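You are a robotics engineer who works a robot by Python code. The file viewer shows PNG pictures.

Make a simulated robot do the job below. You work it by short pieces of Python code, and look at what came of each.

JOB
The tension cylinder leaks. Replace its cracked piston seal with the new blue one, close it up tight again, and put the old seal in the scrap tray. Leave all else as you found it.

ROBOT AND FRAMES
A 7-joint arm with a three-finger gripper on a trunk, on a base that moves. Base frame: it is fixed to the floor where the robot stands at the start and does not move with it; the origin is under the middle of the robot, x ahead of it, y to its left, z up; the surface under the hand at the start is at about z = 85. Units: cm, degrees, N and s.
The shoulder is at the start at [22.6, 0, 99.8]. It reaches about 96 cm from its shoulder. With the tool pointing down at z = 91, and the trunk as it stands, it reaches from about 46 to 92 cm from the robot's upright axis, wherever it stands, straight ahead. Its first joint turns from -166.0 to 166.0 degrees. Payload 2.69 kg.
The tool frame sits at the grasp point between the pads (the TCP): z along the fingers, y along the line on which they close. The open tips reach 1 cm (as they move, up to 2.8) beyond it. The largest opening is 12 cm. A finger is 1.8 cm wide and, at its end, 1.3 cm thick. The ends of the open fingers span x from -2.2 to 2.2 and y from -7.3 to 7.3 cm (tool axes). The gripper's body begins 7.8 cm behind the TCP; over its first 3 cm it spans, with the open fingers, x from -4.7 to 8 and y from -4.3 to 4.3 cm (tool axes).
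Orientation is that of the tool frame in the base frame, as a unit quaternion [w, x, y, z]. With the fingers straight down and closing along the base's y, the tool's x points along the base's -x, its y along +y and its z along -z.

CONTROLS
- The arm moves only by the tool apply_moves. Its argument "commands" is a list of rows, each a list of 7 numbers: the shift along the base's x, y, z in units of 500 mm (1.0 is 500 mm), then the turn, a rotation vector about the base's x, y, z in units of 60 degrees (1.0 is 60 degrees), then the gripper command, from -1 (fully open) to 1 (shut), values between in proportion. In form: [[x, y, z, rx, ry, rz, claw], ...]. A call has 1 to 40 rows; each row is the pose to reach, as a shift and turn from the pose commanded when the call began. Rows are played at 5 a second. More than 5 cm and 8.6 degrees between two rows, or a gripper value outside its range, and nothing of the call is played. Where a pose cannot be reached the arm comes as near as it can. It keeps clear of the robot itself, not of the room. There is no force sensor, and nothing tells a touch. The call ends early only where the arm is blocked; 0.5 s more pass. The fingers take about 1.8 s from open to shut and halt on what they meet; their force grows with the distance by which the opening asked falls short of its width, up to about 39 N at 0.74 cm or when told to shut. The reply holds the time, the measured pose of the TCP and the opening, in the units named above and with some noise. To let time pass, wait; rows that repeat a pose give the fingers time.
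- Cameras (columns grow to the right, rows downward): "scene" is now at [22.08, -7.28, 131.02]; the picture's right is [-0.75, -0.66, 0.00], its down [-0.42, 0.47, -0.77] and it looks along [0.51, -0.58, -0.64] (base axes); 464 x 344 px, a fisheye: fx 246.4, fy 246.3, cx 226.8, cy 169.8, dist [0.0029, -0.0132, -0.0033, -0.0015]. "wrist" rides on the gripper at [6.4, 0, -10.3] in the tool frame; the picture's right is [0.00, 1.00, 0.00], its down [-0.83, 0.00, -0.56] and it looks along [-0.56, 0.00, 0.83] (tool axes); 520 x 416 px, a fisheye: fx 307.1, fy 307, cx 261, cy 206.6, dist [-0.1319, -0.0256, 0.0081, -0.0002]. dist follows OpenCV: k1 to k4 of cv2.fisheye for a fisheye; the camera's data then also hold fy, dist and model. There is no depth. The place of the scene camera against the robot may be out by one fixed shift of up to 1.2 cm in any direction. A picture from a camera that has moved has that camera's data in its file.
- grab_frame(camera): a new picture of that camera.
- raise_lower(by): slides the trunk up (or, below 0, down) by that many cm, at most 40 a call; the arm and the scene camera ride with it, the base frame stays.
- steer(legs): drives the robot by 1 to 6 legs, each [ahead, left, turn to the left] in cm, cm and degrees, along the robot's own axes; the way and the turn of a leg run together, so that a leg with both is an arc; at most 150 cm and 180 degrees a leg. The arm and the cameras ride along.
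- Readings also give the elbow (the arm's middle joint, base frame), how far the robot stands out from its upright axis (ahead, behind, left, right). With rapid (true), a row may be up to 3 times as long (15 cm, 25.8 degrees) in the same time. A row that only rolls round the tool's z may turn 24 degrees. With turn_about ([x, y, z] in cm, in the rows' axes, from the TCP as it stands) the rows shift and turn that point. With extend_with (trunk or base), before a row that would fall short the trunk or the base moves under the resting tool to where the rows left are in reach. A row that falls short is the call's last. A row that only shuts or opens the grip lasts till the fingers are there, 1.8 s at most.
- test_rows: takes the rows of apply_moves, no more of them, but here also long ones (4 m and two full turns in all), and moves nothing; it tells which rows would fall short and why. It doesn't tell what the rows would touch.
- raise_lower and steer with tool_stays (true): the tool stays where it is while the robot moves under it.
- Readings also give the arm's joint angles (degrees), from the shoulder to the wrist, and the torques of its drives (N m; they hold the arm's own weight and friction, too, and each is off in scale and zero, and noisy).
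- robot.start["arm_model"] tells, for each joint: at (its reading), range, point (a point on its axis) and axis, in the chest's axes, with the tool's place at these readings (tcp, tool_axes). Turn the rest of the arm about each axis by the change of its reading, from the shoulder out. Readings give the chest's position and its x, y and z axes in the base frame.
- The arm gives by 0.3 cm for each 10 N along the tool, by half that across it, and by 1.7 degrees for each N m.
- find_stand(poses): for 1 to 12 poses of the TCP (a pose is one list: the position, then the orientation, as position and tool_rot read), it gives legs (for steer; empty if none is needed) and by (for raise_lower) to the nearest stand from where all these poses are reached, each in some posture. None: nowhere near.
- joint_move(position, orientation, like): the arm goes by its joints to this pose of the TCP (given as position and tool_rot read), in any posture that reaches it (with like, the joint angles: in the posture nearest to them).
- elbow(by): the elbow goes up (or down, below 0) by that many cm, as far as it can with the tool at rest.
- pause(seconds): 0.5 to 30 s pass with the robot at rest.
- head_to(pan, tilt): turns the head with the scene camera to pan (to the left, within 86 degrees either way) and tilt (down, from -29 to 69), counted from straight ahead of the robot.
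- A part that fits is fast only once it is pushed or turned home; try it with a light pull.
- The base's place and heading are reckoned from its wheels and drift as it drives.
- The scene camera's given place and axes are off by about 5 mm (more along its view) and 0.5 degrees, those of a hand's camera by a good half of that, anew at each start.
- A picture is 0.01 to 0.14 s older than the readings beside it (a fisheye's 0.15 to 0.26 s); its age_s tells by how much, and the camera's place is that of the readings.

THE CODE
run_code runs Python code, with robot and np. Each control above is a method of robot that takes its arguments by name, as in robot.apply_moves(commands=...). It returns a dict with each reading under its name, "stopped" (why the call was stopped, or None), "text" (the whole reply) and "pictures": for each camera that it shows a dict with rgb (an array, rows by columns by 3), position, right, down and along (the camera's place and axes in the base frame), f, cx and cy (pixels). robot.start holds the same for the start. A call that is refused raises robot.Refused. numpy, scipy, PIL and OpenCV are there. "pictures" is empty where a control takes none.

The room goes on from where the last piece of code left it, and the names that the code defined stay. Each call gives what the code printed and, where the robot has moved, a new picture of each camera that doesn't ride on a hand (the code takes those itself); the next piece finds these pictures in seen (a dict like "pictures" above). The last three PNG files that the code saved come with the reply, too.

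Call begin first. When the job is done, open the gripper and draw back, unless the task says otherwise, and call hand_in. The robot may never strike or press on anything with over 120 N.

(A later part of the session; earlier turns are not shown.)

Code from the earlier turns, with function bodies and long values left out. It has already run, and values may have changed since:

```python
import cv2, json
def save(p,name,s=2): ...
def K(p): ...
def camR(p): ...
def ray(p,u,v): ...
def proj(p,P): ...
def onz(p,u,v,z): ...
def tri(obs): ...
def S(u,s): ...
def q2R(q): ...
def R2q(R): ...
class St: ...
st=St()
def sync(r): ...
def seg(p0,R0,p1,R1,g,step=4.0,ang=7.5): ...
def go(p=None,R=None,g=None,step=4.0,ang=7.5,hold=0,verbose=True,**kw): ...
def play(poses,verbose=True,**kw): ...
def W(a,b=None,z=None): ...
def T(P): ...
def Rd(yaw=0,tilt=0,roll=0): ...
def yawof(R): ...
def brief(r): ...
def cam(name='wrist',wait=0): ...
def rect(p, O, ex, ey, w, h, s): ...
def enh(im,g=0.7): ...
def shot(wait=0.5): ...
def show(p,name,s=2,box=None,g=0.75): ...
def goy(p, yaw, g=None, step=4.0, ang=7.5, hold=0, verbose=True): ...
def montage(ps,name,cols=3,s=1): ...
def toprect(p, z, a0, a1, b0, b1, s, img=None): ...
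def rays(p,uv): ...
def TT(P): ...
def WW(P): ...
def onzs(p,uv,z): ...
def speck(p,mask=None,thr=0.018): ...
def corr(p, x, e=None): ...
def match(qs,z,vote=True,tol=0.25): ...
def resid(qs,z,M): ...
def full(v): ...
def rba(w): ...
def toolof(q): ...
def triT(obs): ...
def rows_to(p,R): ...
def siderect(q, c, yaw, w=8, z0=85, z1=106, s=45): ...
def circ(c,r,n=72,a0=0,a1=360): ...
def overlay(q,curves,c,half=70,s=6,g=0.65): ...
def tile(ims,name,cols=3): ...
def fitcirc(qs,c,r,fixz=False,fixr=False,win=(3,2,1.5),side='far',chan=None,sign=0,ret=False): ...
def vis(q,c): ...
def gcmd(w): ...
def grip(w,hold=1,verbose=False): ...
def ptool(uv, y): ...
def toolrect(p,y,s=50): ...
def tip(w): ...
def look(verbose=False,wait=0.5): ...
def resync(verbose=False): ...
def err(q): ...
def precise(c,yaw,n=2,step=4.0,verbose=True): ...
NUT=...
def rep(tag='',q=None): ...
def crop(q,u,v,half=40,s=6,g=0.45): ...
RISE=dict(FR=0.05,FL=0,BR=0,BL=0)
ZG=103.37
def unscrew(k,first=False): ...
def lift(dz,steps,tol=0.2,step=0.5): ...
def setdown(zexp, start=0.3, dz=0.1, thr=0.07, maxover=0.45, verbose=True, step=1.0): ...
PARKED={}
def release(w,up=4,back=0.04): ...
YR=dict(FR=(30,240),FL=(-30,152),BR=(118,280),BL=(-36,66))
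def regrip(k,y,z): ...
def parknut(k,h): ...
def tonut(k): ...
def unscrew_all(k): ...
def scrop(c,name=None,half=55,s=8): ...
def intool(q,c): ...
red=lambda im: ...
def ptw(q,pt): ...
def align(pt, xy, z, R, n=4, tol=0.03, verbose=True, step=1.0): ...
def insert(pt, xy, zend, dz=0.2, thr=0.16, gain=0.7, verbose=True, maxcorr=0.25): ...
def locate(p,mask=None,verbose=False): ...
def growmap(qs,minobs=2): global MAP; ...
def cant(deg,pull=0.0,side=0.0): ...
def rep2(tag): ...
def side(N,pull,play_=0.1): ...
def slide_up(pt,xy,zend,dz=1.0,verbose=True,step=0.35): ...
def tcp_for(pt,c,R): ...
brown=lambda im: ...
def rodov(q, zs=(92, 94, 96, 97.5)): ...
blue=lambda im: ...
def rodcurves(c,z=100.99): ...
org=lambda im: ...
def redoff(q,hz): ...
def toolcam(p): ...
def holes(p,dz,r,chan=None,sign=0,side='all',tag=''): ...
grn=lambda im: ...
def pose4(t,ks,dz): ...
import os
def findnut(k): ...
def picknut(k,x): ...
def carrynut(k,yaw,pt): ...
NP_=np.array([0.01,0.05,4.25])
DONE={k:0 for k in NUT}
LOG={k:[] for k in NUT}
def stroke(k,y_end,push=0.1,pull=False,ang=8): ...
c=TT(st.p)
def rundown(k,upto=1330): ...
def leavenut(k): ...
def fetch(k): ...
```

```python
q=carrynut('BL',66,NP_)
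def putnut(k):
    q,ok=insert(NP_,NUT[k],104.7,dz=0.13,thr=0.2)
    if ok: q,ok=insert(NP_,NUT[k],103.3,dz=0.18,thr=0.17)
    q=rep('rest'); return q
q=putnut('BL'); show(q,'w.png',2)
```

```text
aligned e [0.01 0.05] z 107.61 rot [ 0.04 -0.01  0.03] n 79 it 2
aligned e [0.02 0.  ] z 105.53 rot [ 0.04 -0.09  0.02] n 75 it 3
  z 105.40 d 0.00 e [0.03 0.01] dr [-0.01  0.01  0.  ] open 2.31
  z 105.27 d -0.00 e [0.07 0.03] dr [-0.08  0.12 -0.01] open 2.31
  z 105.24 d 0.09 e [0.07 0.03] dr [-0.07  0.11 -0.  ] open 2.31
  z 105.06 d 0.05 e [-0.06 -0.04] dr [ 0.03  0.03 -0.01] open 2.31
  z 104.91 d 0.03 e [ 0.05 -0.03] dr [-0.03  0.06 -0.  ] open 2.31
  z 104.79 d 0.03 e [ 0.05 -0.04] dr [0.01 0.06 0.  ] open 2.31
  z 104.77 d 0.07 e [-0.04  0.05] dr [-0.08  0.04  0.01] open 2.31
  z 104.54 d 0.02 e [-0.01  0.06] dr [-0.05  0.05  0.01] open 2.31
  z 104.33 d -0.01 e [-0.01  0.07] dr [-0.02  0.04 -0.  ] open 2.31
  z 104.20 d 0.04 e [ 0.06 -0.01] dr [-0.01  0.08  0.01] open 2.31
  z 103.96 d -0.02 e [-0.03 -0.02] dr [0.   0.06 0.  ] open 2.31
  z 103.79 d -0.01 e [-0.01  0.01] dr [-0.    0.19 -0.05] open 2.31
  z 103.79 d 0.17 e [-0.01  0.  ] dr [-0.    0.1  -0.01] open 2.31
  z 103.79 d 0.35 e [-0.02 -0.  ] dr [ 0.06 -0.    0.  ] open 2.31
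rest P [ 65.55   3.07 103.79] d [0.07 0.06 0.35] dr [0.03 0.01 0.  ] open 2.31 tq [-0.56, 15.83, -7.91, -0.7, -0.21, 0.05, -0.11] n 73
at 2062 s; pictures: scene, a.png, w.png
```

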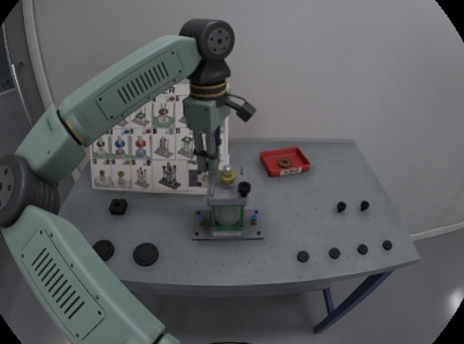

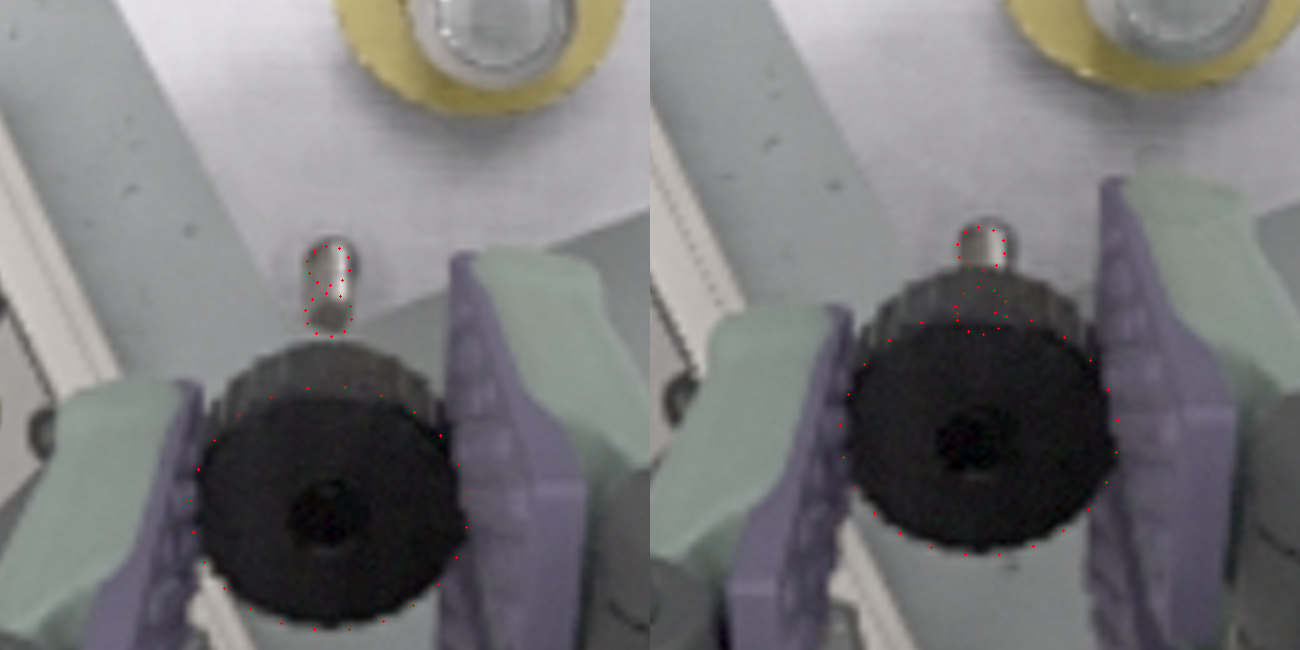

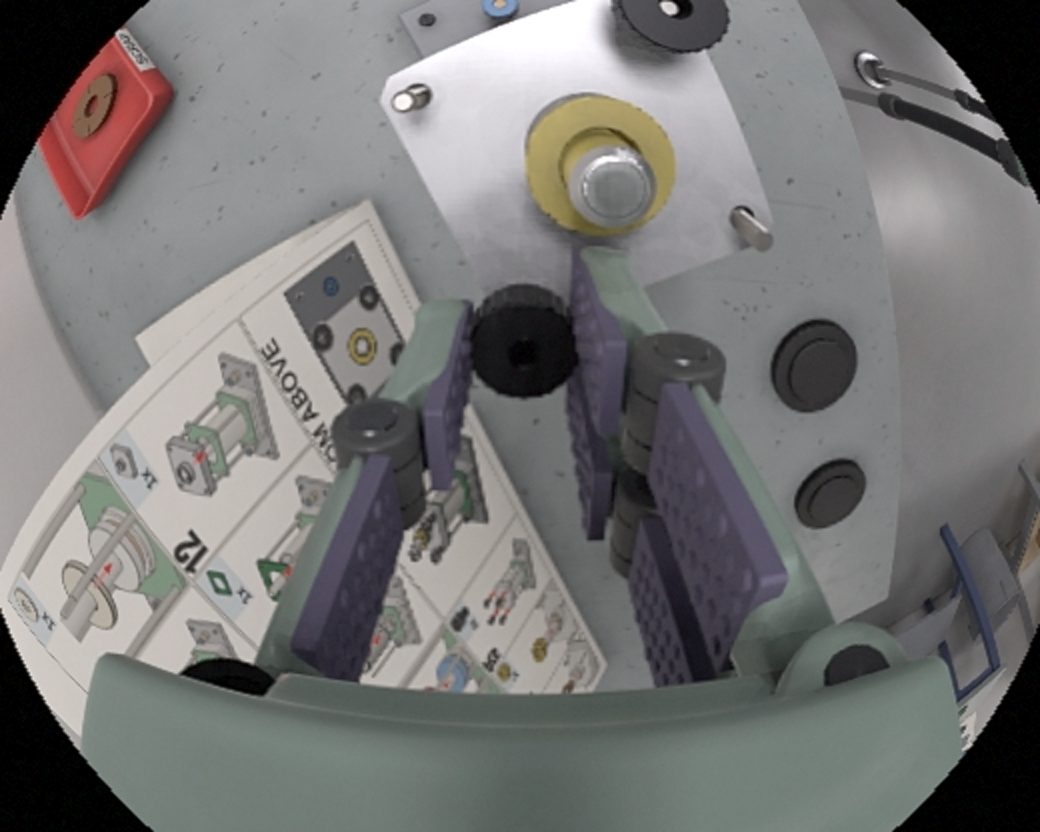

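```python
def startnut(k,q):
    goy(W(*NUT[k],q['P'][2]-0.15),st.yaw,verbose=False)
    return stroke(k,YR[k][0],push=None,pull=True)
q=startnut('BL',q)
print(rundown('BL',720))
```

```text
BL turned 102 z 103.791 -> 103.758 d [ 0.03 -0.02  0.14] dr [0.03 0.26 0.13] open 2.31 2.31 tq7 0.0 pull dz -0.002
BL turned 204 z 103.733 -> 103.708 d [-0.03  0.02  0.04] dr [ 0.12 -0.25 -0.02] open 2.32 2.32 tq7 0.03 
BL turned 306 z 103.651 -> 103.611 d [ 0.03 -0.06 -0.02] dr [0.16 0.2  0.06] open 2.32 2.32 tq7 0.02 
BL turned 408 z 103.695 -> 103.673 d [-0.04 -0.05  0.07] dr [-0.37 -0.1  -0.09] open 2.33 2.33 tq7 0.01 
BL turned 510 z 103.581 -> 103.554 d [ 0.04 -0.06 -0.02] dr [ 0.49  0.22 -0.21] open 2.32 2.32 tq7 0.02 
BL turned 612 z 103.653 -> 103.617 d [ 0.03 -0.02  0.07] dr [ 0.2  -0.03 -0.06] open 2.32 2.32 tq7 0.0 
BL turned 714 z 103.631 -> 103.605 d [ 0.   -0.07  0.08] dr [-0.35 -0.22 -0.32] open 2.32 2.32 tq7 0.05 
BL turned 720 z 103.610 -> 103.601 d [0.11 0.03 0.08] dr [0.06 0.13 0.19] open 2.29 2.29 tq7 0.0 
True
at 2146 s; pictures: scene
```

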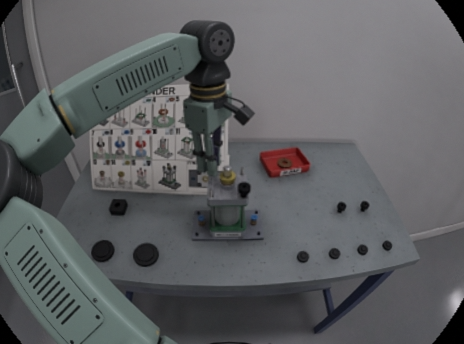

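```python
ok=rundown('BL',1332); print(ok)
if ok:
    leavenut('BL'); qb=fetch('FL')
```

```text
BL turned 822 z 103.622 -> 103.585 d [ 0.   -0.01  0.09] dr [0.15 0.22 0.01] open 2.36 2.32 tq7 0.04 
BL turned 924 z 103.526 -> 103.490 d [ 0.12 -0.03  0.03] dr [ 0.02  0.06 -0.07] open 2.31 2.31 tq7 0.1 
BL turned 1026 z 103.471 -> 103.444 d [-0.04 -0.03  0.01] dr [0.06 0.15 0.16] open 2.3 2.3 tq7 0.04 
BL turned 1128 z 103.502 -> 103.470 d [ 0.04 -0.08  0.06] dr [-0.12  0.06 -0.2 ] open 2.32 2.32 tq7 0.09 
BL turned 1230 z 103.403 -> 103.378 d [ 0.03 -0.   -0.  ] dr [0.08 0.27 0.42] open 2.41 2.38 tq7 0.12 
BL turned 1332 z 103.401 -> 103.371 d [ 0.02 -0.03  0.02] dr [ 0.02  0.3  -0.19] open 2.34 2.34 tq7 0.15 
True
circle [65.964, -30.932, 87.6, 1.25] n 67 med 0.18
circle [65.966, -30.939, 87.6, 1.258] n 97 med 0.21
at [ 65.98 -30.91  89.33] off [0.02 0.02 0.  ] rot [ 0.07  0.18 -0.02] n 88 j [-13, 106, 91, 94, 74, 88, 9]
grip P [ 66.   -30.96  89.34] d [ 0.01 -0.05  0.01] dr [-0.04  0.01  0.01] open 2.37 tq [-0.37, 22.32, -11.41, -1.44, 0.04, 0.07, 0.08] n 86
 lift 1.50 d [ 0.02 -0.04  0.01] dr [ 0.03 -0.02  0.01] open 2.37 n 95
expected in tool [-0.03  0.03  1.74]
circle [65.919, -30.878, 89.104, 1.25] n 29 med 0.2
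circle [65.895, -30.833, 89.104, 0.371] n 56 med 0.14
in tool [-0.07  0.07  1.74] [-0.11  0.1   1.74]
at 2233 s; pictures: scene, b.png, a.png
```

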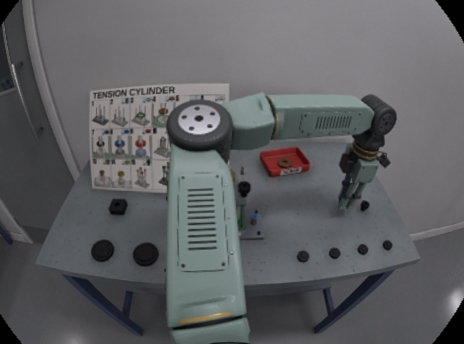

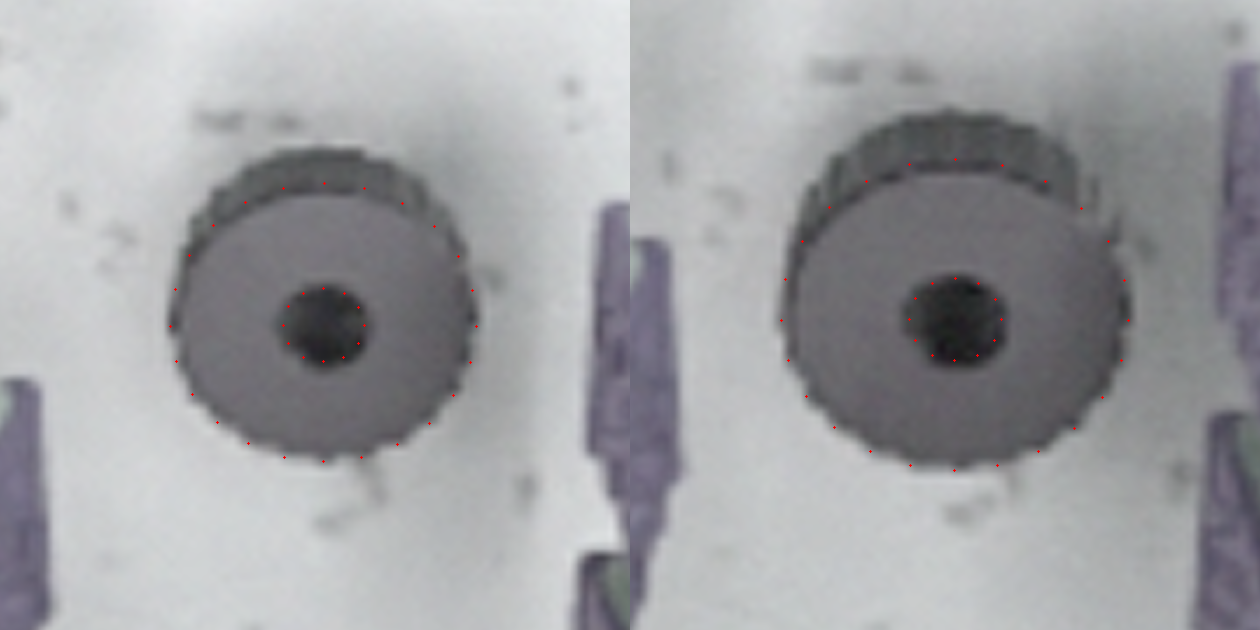

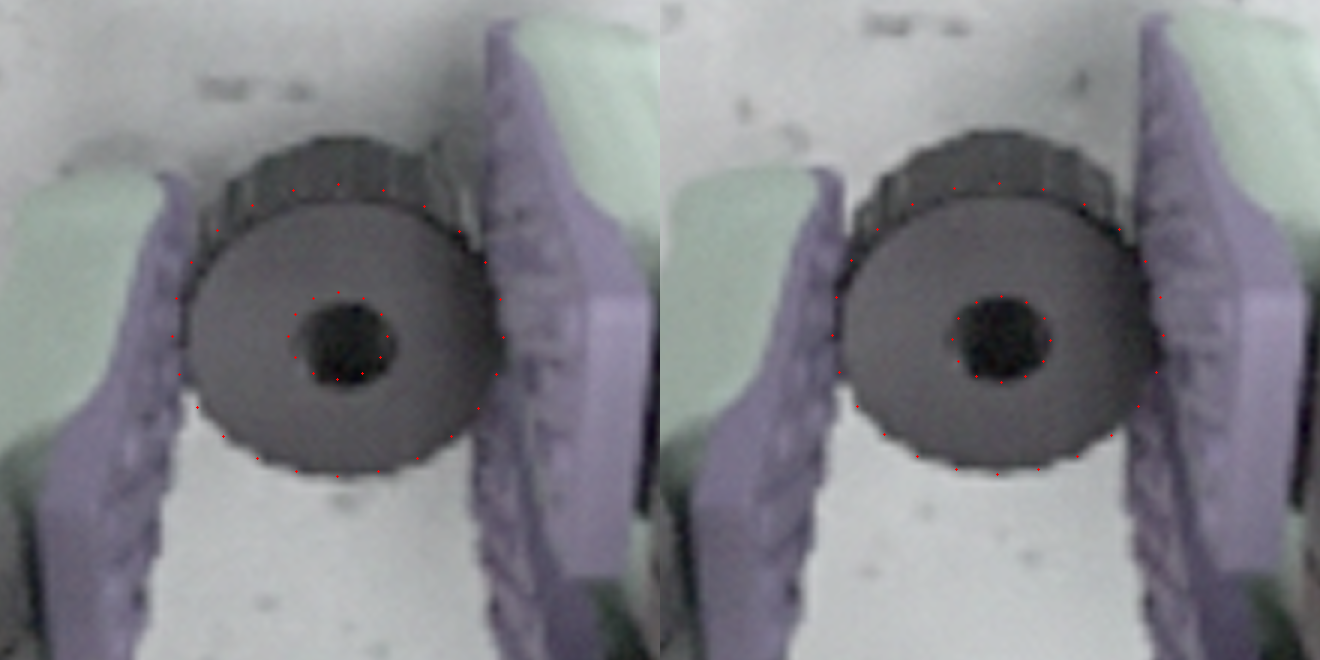

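```python
NP0=NP_.copy(); NP_=np.array([-0.08,0.08,4.29])
q=carrynut('FL',90,NP_)
q=putnut('FL'); show(q,'w.png',2)
```

```text
aligned e [ 0.01 -0.07] z 107.62 rot [-0.01  0.03 -0.02] n 73 it 2
aligned e [ 0.   -0.02] z 105.65 rot [-0.02  0.08 -0.03] n 67 it 1
  z 105.52 d -0.00 e [-0.01 -0.01] dr [-0.04 -0.04  0.02] open 2.37
  z 105.37 d -0.02 e [ 0.01 -0.02] dr [ 0.01 -0.    0.01] open 2.37
  z 105.25 d -0.02 e [ 0.02 -0.01] dr [-0.03 -0.01  0.01] open 2.37
  z 105.14 d 0.00 e [ 0.01 -0.02] dr [-0.   -0.02  0.01] open 2.37
  z 104.99 d -0.01 e [ 0.   -0.01] dr [-0.03 -0.04  0.01] open 2.37
  z 104.86 d -0.01 e [ 0.   -0.02] dr [-0.01 -0.07 -0.02] open 2.37
  z 104.74 d -0.01 e [ 0.03 -0.01] dr [-0.04  0.01  0.01] open 2.37
  z 104.73 d 0.03 e [-0.01  0.05] dr [-0.05  0.    0.  ] open 2.37
  z 104.47 d -0.05 e [-0.01  0.04] dr [-0.03 -0.    0.  ] open 2.37
  z 104.33 d -0.01 e [ 0.03 -0.04] dr [-0.03  0.02  0.01] open 2.37
  z 104.14 d -0.02 e [0.02 0.04] dr [-0.03 -0.01  0.03] open 2.37
  z 103.94 d -0.04 e [ 0.   -0.05] dr [-0.   -0.02 -0.  ] open 2.37
  z 103.85 d 0.05 e [-0.02 -0.02] dr [0.07 0.05 0.05] open 2.37
  z 103.84 d 0.22 e [-0.03 -0.01] dr [-0.06 -0.03 -0.02] open 2.37
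rest P [ 59.18   2.94 103.84] d [0.   0.01 0.22] dr [-0.03 -0.03 -0.02] open 2.37 tq [-0.22, 14.24, -6.51, -1.88, 0.11, 0.14, 0.06] n 67
at 2261 s; pictures: scene, a.png, w.png
```

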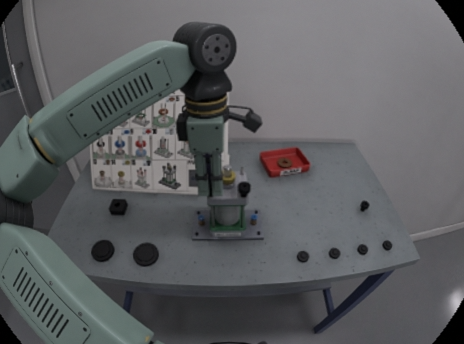

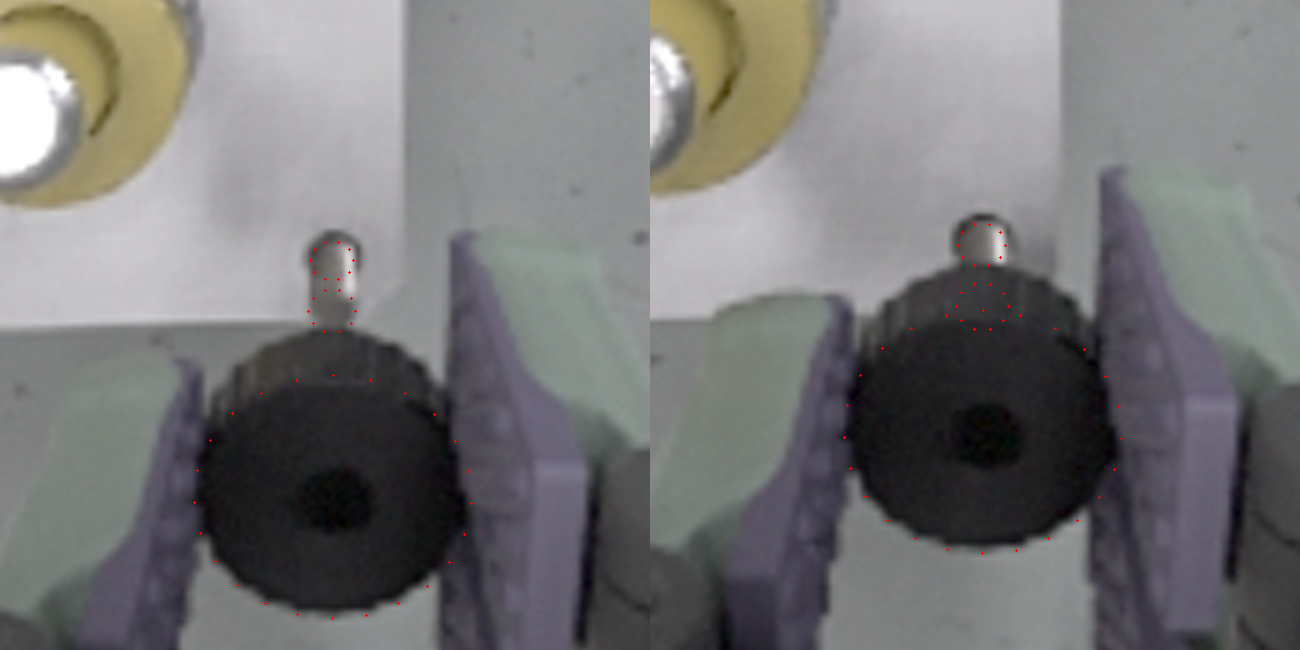

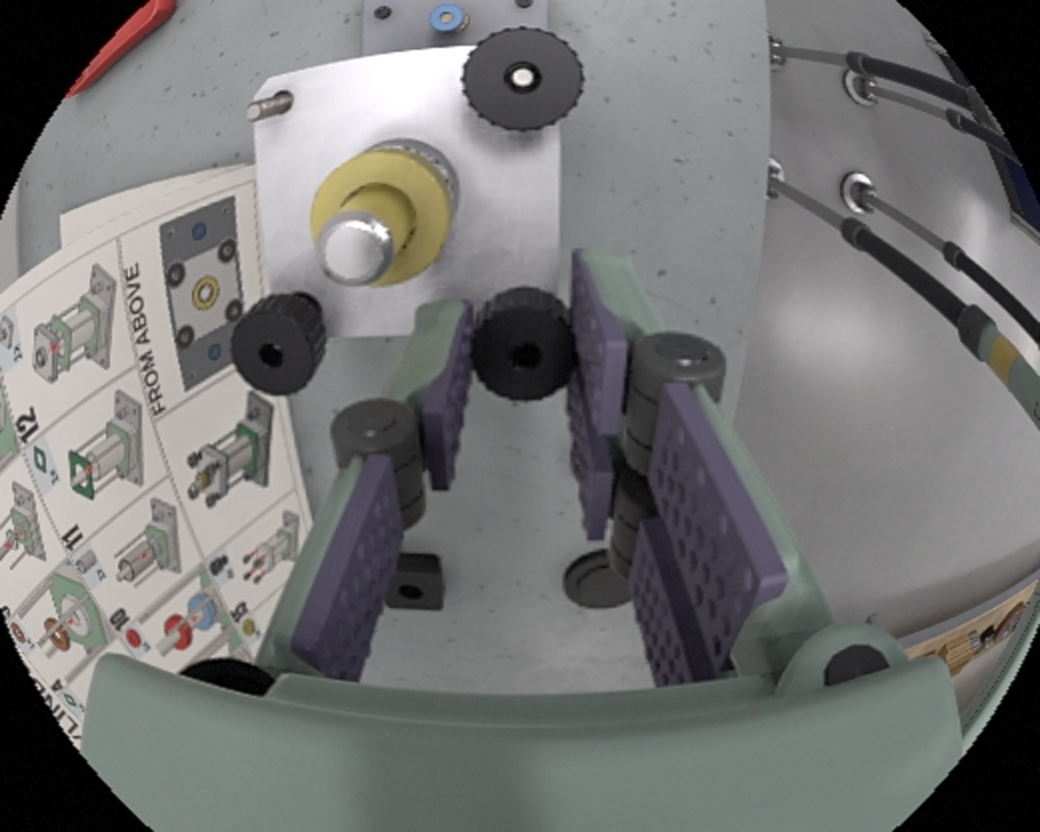

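```python
q=startnut('FL',q)
ok=rundown('FL',1330); print(ok); show(st.q,'w.png',2)
```

```text
FL turned 120 z 103.838 -> 103.783 d [-0.05 -0.01  0.13] dr [-0.15  0.28  0.31] open 2.37 2.33 tq7 0.03 pull dz 0.000
FL turned 302 z 103.664 -> 103.613 d [-0.02 -0.04 -0.02] dr [-0.02  0.12  0.07] open 2.31 2.31 tq7 0.07 
FL turned 484 z 103.593 -> 103.546 d [-0.06 -0.02 -0.04] dr [-0.19 -0.14 -0.29] open 2.37 2.31 tq7 0.11 
FL turned 666 z 103.647 -> 103.590 d [ 0.01 -0.03  0.06] dr [-0.18  0.29 -0.51] open 2.29 2.29 tq7 0.15 
FL turned 848 z 103.540 -> 103.483 d [-0.01 -0.03 -0.  ] dr [ 0.05  0.2  -0.11] open 2.34 2.34 tq7 0.05 
FL turned 1030 z 103.505 -> 103.459 d [-0.01 -0.03  0.02] dr [0.12 0.18 0.18] open 2.36 2.32 tq7 0.01 
FL turned 1212 z 103.476 -> 103.421 d [ 0.03 -0.05  0.04] dr [ 0.03  0.44 -0.04] open 2.33 2.33 tq7 0.11 
FL turned 1330 z 103.420 -> 103.402 d [0.13 0.   0.05] dr [ 0.16  0.08 -0.08] open 2.32 2.32 tq7 0.1 
True
at 2369 s; pictures: scene, w.png
```

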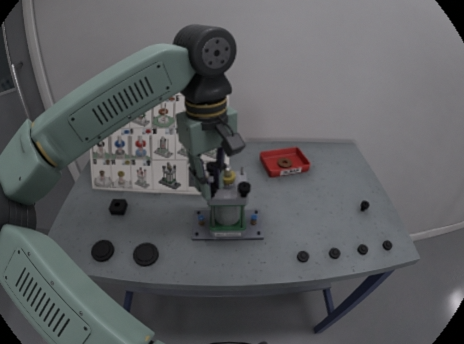

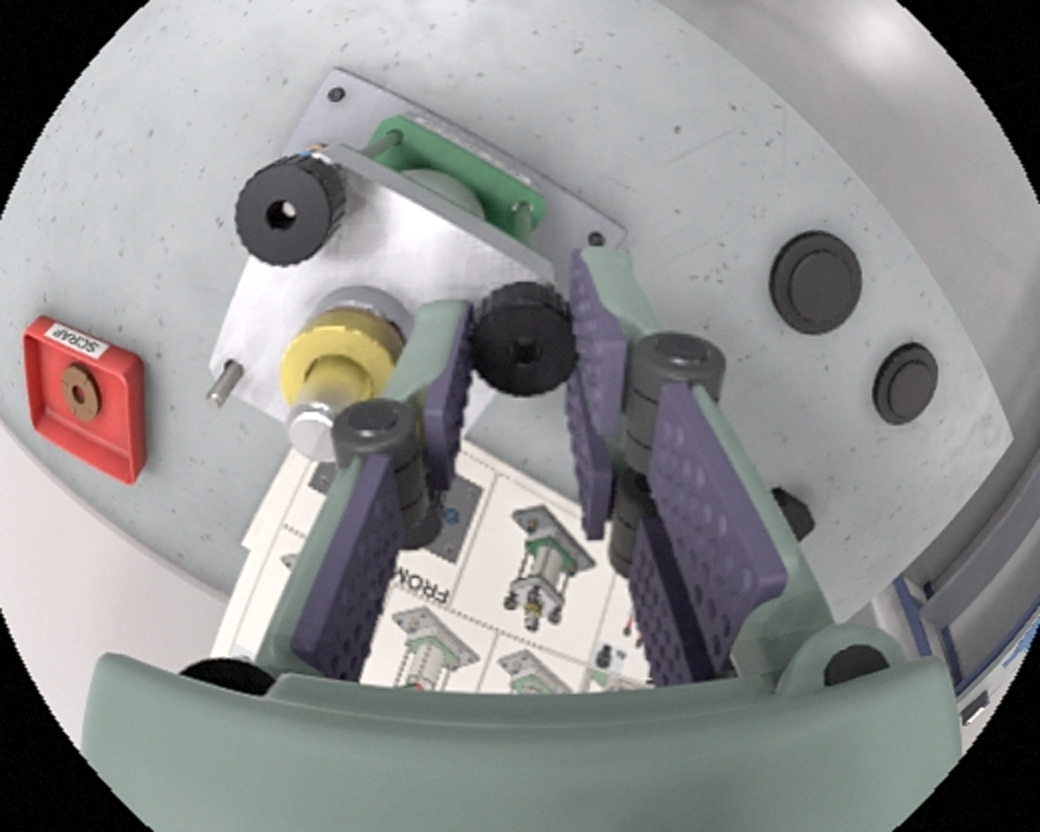

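```python
leavenut('FL'); qb=fetch('BR')
```

```text
circle [65.855, -38.517, 87.6, 1.25] n 66 med 0.16
circle [65.858, -38.544, 87.6, 1.273] n 91 med 0.2
at [ 65.85 -38.52  89.26] off [-0.   -0.01 -0.07] rot [-0.23 -0.23  0.16] n 91 j [-1, 105, 92, 83, 75, 89, 8]
grip P [ 65.85 -38.53  89.25] d [-0.   -0.01 -0.08] dr [-0.24 -0.21  0.17] open 2.32 tq [0.16, 24.86, -11.32, -1.54, 0.04, 0.05, 0.07] n 91
 lift 1.50 d [-0.01 -0.08 -0.1 ] dr [-0.22 -0.22  0.16] open 2.32 n 102
expected in tool [-0.02  0.01  1.65]
circle [65.776, -38.584, 89.078, 1.25] n 28 med 0.19
circle [65.761, -38.547, 89.078, 0.375] n 57 med 0.14
in tool [-0.02  0.08  1.65] [-0.06  0.09  1.65]
at 2389 s; pictures: scene, b.png, a.png
```

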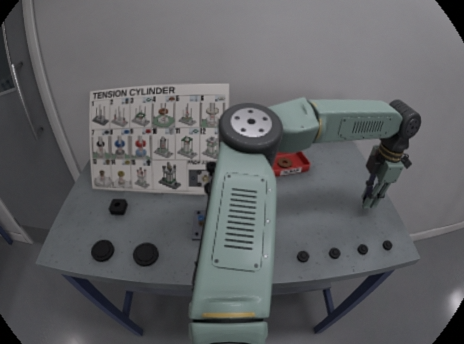

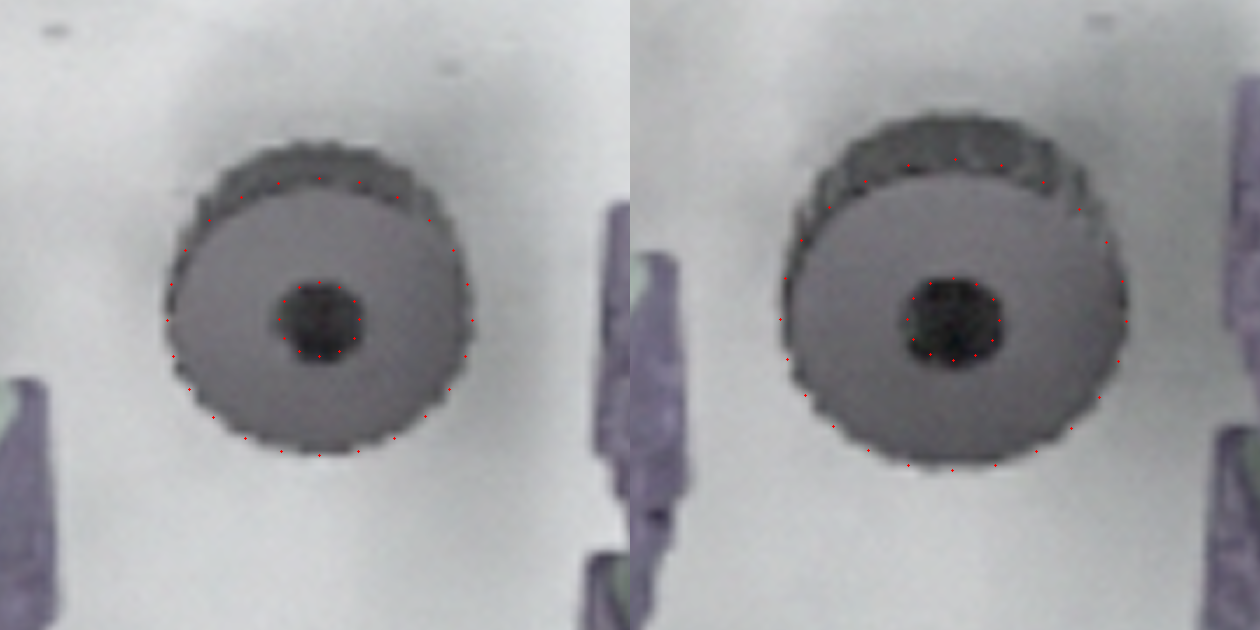

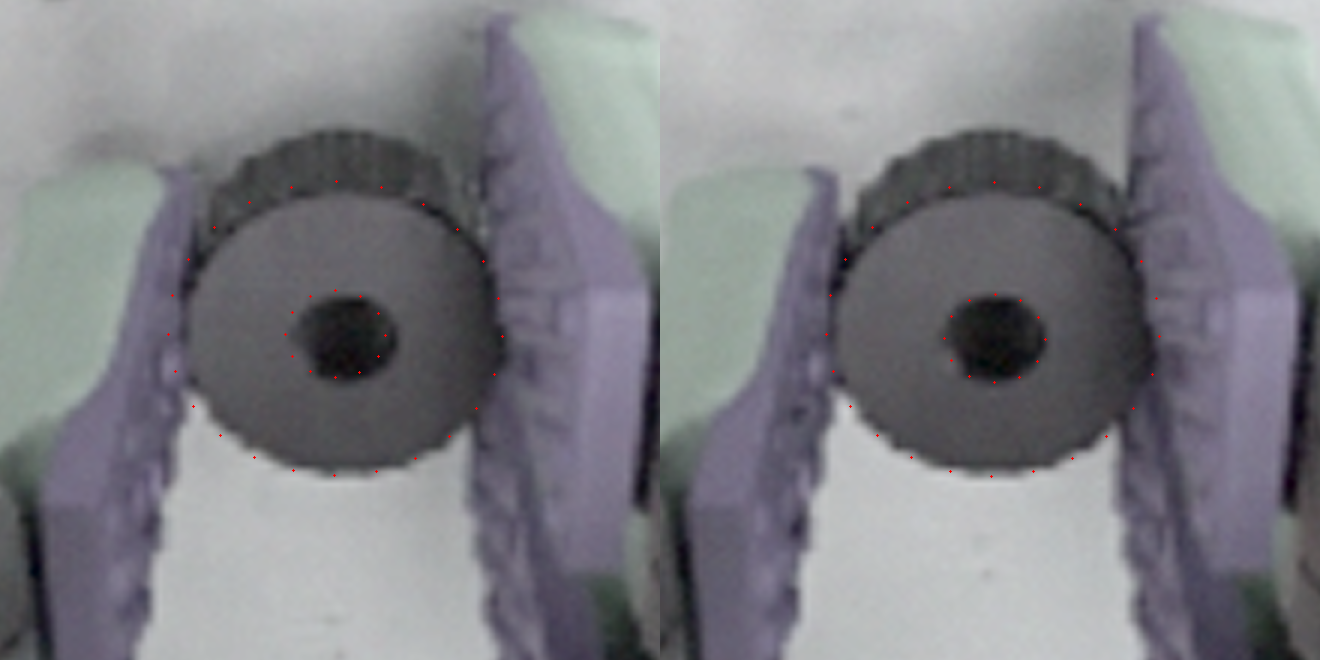

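```python
NP_=np.array([-0.03,0.07,4.22])
c=TT(st.p); goy(W(c[0],c[1],109.8),st.yaw,step=2.5,verbose=False); goy(W(65.6,-8,109.8),125,step=3,verbose=False)
q=carrynut('BR',180,NP_)
q=putnut('BR'); show(q,'w.png',2)
```

```text
aligned e [-0.03  0.06] z 107.59 rot [ 0.17 -0.09  0.03] n 141 it 2
aligned e [ 0.03 -0.  ] z 105.68 rot [ 0.18 -0.09  0.04] n 143 it 1
  z 105.50 d -0.05 e [ 0.02 -0.01] dr [-0.   -0.04  0.01] open 2.32
  z 105.38 d -0.04 e [ 0.01 -0.01] dr [-0.   -0.06  0.01] open 2.32
  z 105.25 d -0.04 e [ 0.03 -0.  ] dr [-0.01 -0.01  0.01] open 2.32
  z 105.07 d -0.09 e [ 0.03 -0.01] dr [-0.   -0.01  0.  ] open 2.32
  z 104.97 d -0.06 e [-0.04 -0.03] dr [-0.05 -0.17  0.01] open 2.32
  z 104.84 d -0.06 e [-0.03 -0.02] dr [-0.   -0.06  0.01] open 2.32
  z 104.74 d -0.03 e [-0.    0.01] dr [-0.16 -0.07 -0.01] open 2.32
  z 104.61 d -0.09 e [-0.01  0.  ] dr [-0.03 -0.11  0.01] open 2.32
  z 104.48 d -0.04 e [0.   0.01] dr [-0.01 -0.03 -0.  ] open 2.32
  z 104.27 d -0.07 e [-0.  0.] dr [ 0.01 -0.06  0.01] open 2.32
  z 104.15 d -0.01 e [0.01 0.01] dr [-0.01 -0.03  0.01] open 2.32
  z 103.93 d -0.05 e [-0.03 -0.01] dr [-0.06 -0.17  0.01] open 2.32
  z 103.75 d -0.05 e [ 0.03 -0.03] dr [-0.07 -0.06  0.04] open 2.32
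  z 103.75 d 0.13 e [ 0.03 -0.02] dr [-0.12 -0.14  0.04] open 2.32
  z 103.75 d 0.31 e [ 0.03 -0.02] dr [-0.12 -0.24  0.04] open 2.32
rest P [ 65.61  -3.27 103.75] d [ 0.01 -0.09  0.31] dr [-0.12 -0.25  0.05] open 2.32 tq [0.07, 15.37, -7.0, -1.27, -0.7, 0.53, -0.02] n 148
at 2419 s; pictures: scene, a.png, w.png
```

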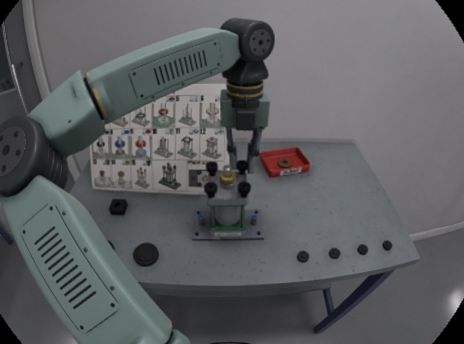

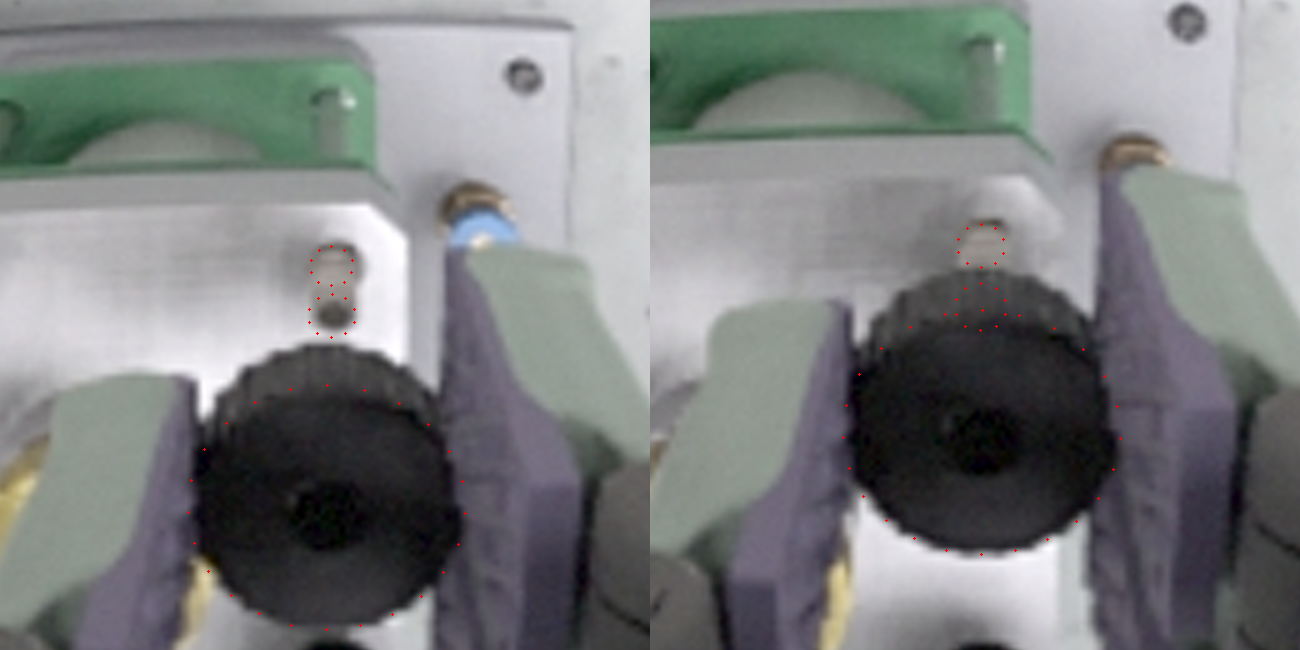

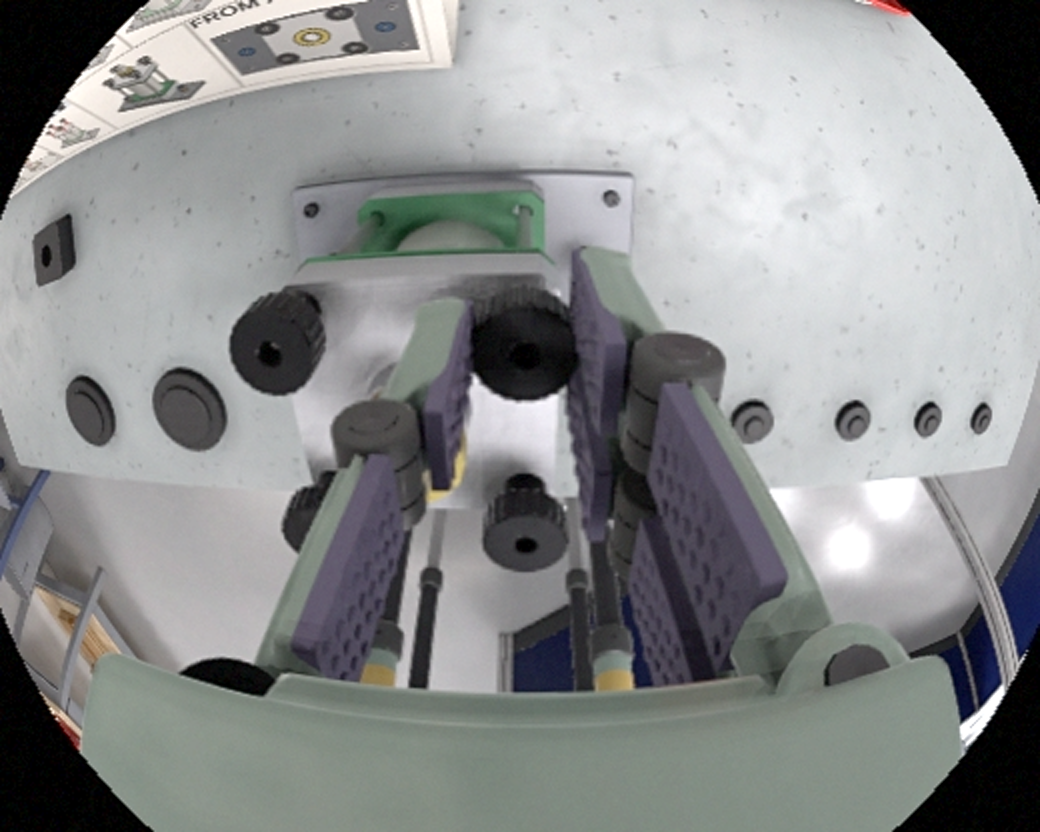

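```python
q=startnut('BR',q)
ok=rundown('BR',1340); print(ok); show(st.q,'w.png',2)
```

```text
BR turned 62 z 103.752 -> 103.728 d [ 0.06 -0.01  0.15] dr [-0.11 -0.22  0.26] open 2.32 2.32 tq7 0.13 pull dz 0.007
BR turned 224 z 103.761 -> 103.717 d [0.01 0.04 0.06] dr [-0.17 -0.04 -0.1 ] open 2.29 2.29 tq7 0.06 
BR turned 386 z 103.578 -> 103.534 d [ 0.03  0.05 -0.08] dr [-0.14 -0.23 -0.37] open 2.32 2.32 tq7 0.04 
BR turned 548 z 103.581 -> 103.546 d [-0.01 -0.01 -0.02] dr [-0.05 -0.12  0.07] open 2.31 2.31 tq7 0.04 
BR turned 710 z 103.621 -> 103.578 d [0.04 0.01 0.06] dr [ 0.04 -0.34  0.03] open 2.33 2.33 tq7 0.05 
BR turned 872 z 103.545 -> 103.499 d [ 0.06 -0.01  0.02] dr [ 0.22 -0.12 -0.09] open 2.34 2.34 tq7 0.08 
BR turned 1034 z 103.512 -> 103.466 d [-0.01  0.03  0.03] dr [ 0.04 -0.07 -0.13] open 2.32 2.32 tq7 0.06 
BR turned 1196 z 103.452 -> 103.414 d [ 0.05 -0.03  0.03] dr [ 0.28 -0.41 -0.03] open 2.31 2.31 tq7 -0.07 
BR turned 1340 z 103.432 -> 103.387 d [ 0.   -0.01  0.04] dr [ 0.14 -0.04 -0.05] open 2.34 2.34 tq7 0.12 
True
at 2537 s; pictures: scene, w.png
```

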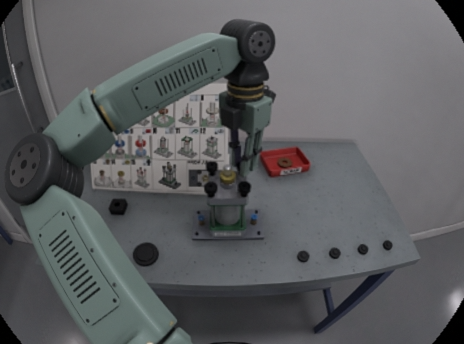

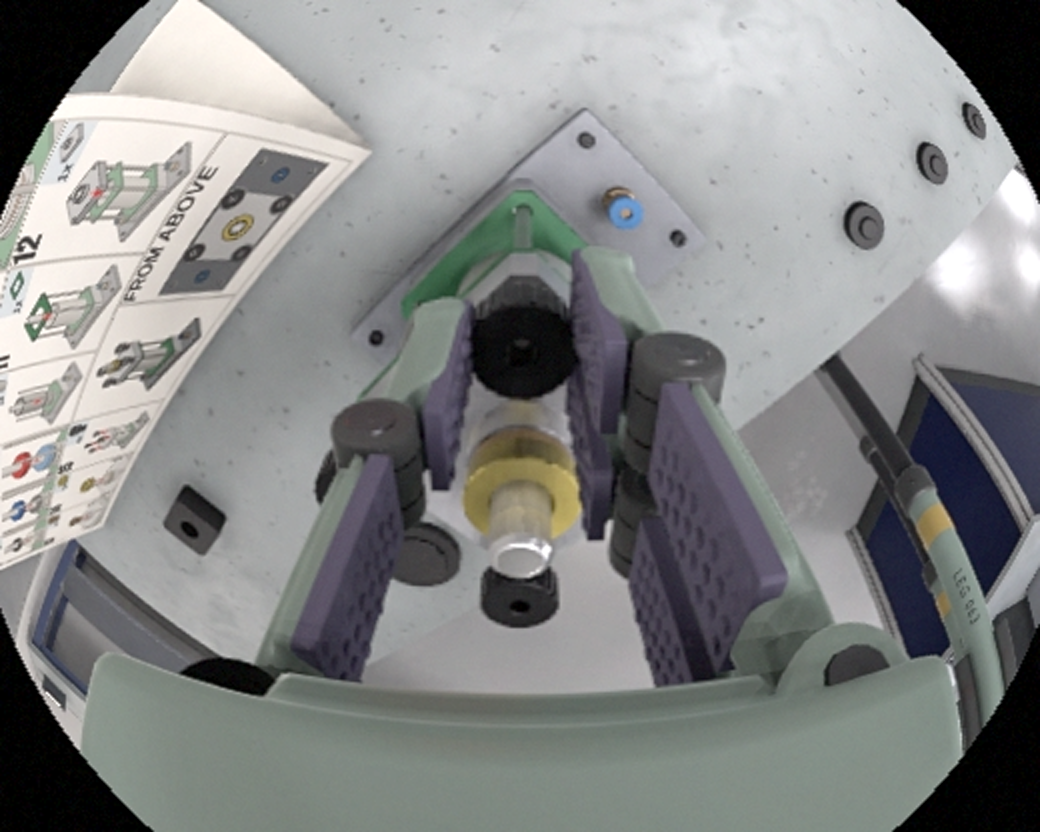

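```python
def nutcrop(q): 
    im=enh(np.asarray(q['rgb']),0.45)[135:210,225:300]; return cv2.resize(im,None,fx=4,fy=4,interpolation=cv2.INTER_CUBIC)
def tighten(k,steps,stop=0.6):
    ims=[]
    for dy in steps:
        if st.yaw-dy<YR[k][0]: print('range end'); break
        goy(st.p-[0,0,dy/3600*(DONE[k]<1440)],st.yaw-dy,ang=4,verbose=False)
        tq0=st.last['joint torques'][6]
        q=look(); DONE[k]+=dy; d,dr=err(q); tq=st.last['joint torques'][6]; st.q=q
        print(k,DONE[k],'yaw',round(st.yaw),'z %.3f'%q['P'][2],'lag %.2f'%dr[2],'tq7',tq0,tq,'open',q['open'],'' if st.ok else st.last['stopped'])
        ims.append(nutcrop(q))
        if abs(tq)>stop or not st.ok: break
    tile(ims,'a.png',5)
RISE['BR']=0.03
if regrip('BR',280,ZG+0.0):
    grip(0); rep('grip')
    tighten('BR',[30,20,10,10,10,10,6,6,6,6,6,6,6,6,6])
```

```text
grip P [ 65.56  -3.29 103.36] d [-0.02  0.02 -0.01] dr [-0.34  0.37 -0.02] open 2.34 tq [0.09, 17.72, -9.96, -3.33, 0.19, 0.02, 0.1] n 73
BR 1370 yaw 250 z 103.361 lag -0.10 tq7 0.16 0.16 open 2.34 
BR 1390 yaw 230 z 103.356 lag 0.29 tq7 0.14 0.14 open 2.34 
BR 1400 yaw 220 z 103.359 lag 0.27 tq7 0.18 0.18 open 2.34 
BR 1410 yaw 210 z 103.357 lag 0.23 tq7 0.18 0.18 open 2.34 
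BR 1420 yaw 200 z 103.350 lag 0.26 tq7 0.15 0.15 open 2.34 
BR 1430 yaw 190 z 103.346 lag 0.24 tq7 0.24 0.24 open 2.34 
BR 1436 yaw 184 z 103.344 lag 0.05 tq7 0.21 0.21 open 2.34 
BR 1442 yaw 178 z 103.339 lag 0.22 tq7 0.3 0.3 open 2.34 
BR 1448 yaw 172 z 103.335 lag 0.12 tq7 0.24 0.24 open 2.34 
BR 1454 yaw 166 z 103.331 lag 0.10 tq7 0.24 0.24 open 2.34 
BR 1460 yaw 160 z 103.323 lag 0.46 tq7 0.25 0.25 open 2.34 
BR 1466 yaw 154 z 103.319 lag 0.29 tq7 0.15 0.15 open 2.34 
BR 1472 yaw 148 z 103.319 lag -0.01 tq7 0.23 0.23 open 2.34 
BR 1478 yaw 142 z 103.322 lag 0.48 tq7 0.2 0.2 open 2.34 
BR 1484 yaw 136 z 103.329 lag 0.07 tq7 0.24 0.24 open 2.34
at 2566 s; pictures: scene, a.png
```

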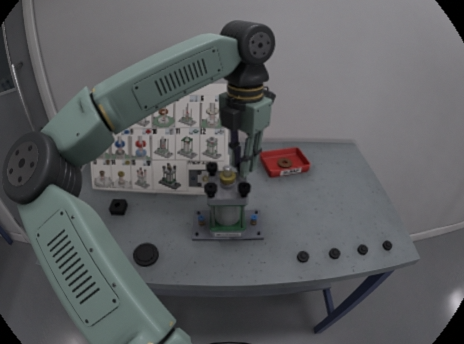

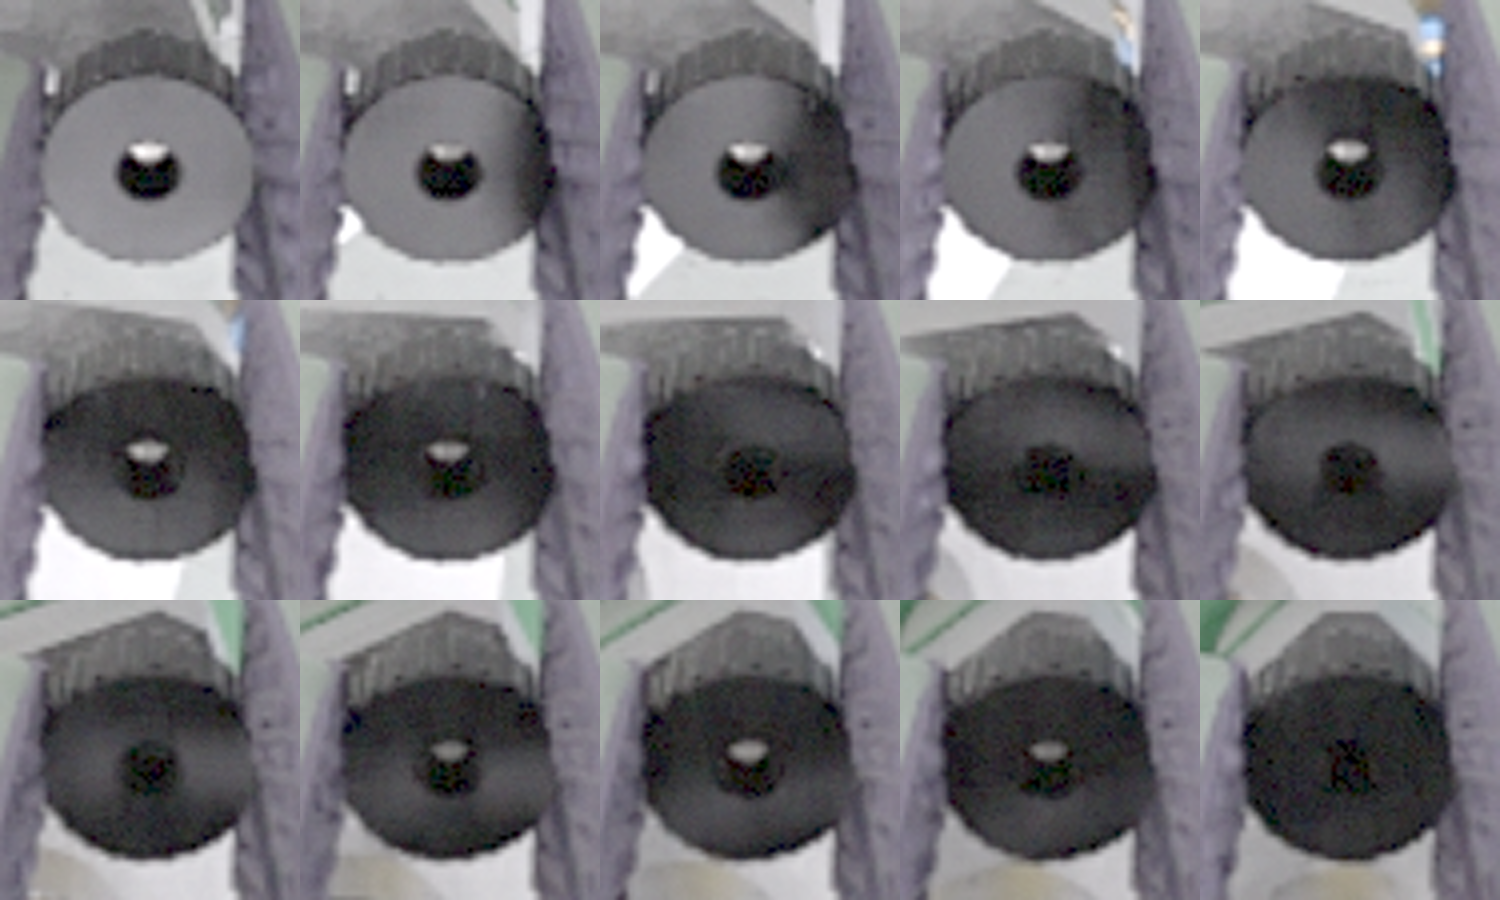

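```python
if regrip('BR',280,ZG-0.02):
    grip(0); rep('grip')
    tighten('BR',[6]*10+[10]*10)
```

```text
grip P [ 65.54  -3.32 103.27] d [-0.05 -0.01 -0.08] dr [-0.09 -0.2   0.11] open 2.34 tq [0.18, 17.14, -9.7, -3.3, 0.3, -0.15, 0.12] n 69
BR 1490 yaw 274 z 103.261 lag 0.04 tq7 0.1 0.1 open 2.34 
BR 1496 yaw 268 z 103.267 lag -0.12 tq7 0.34 0.34 open 2.34 
BR 1502 yaw 262 z 103.258 lag 0.04 tq7 0.3 0.3 open 2.34 
BR 1508 yaw 256 z 103.262 lag -0.18 tq7 0.27 0.27 open 2.34 
BR 1514 yaw 250 z 103.265 lag 0.06 tq7 0.31 0.31 open 2.34 
BR 1520 yaw 244 z 103.258 lag 0.10 tq7 0.25 0.25 open 2.34 
BR 1526 yaw 238 z 103.264 lag -0.04 tq7 0.34 0.34 open 2.34 
BR 1532 yaw 232 z 103.264 lag -0.18 tq7 0.42 0.42 open 2.34 
BR 1538 yaw 226 z 103.259 lag 0.08 tq7 0.32 0.32 open 2.34 
BR 1544 yaw 220 z 103.267 lag 0.26 tq7 0.28 0.28 open 2.34 
BR 1554 yaw 210 z 103.261 lag 0.15 tq7 0.34 0.34 open 2.34 
BR 1564 yaw 200 z 103.272 lag 0.53 tq7 0.53 0.53 open 2.34 
BR 1574 yaw 190 z 103.269 lag 0.53 tq7 0.51 0.51 open 2.34 
BR 1584 yaw 180 z 103.277 lag 0.94 tq7 0.86 0.86 open 2.34
at 2592 s; pictures: scene, a.png
```

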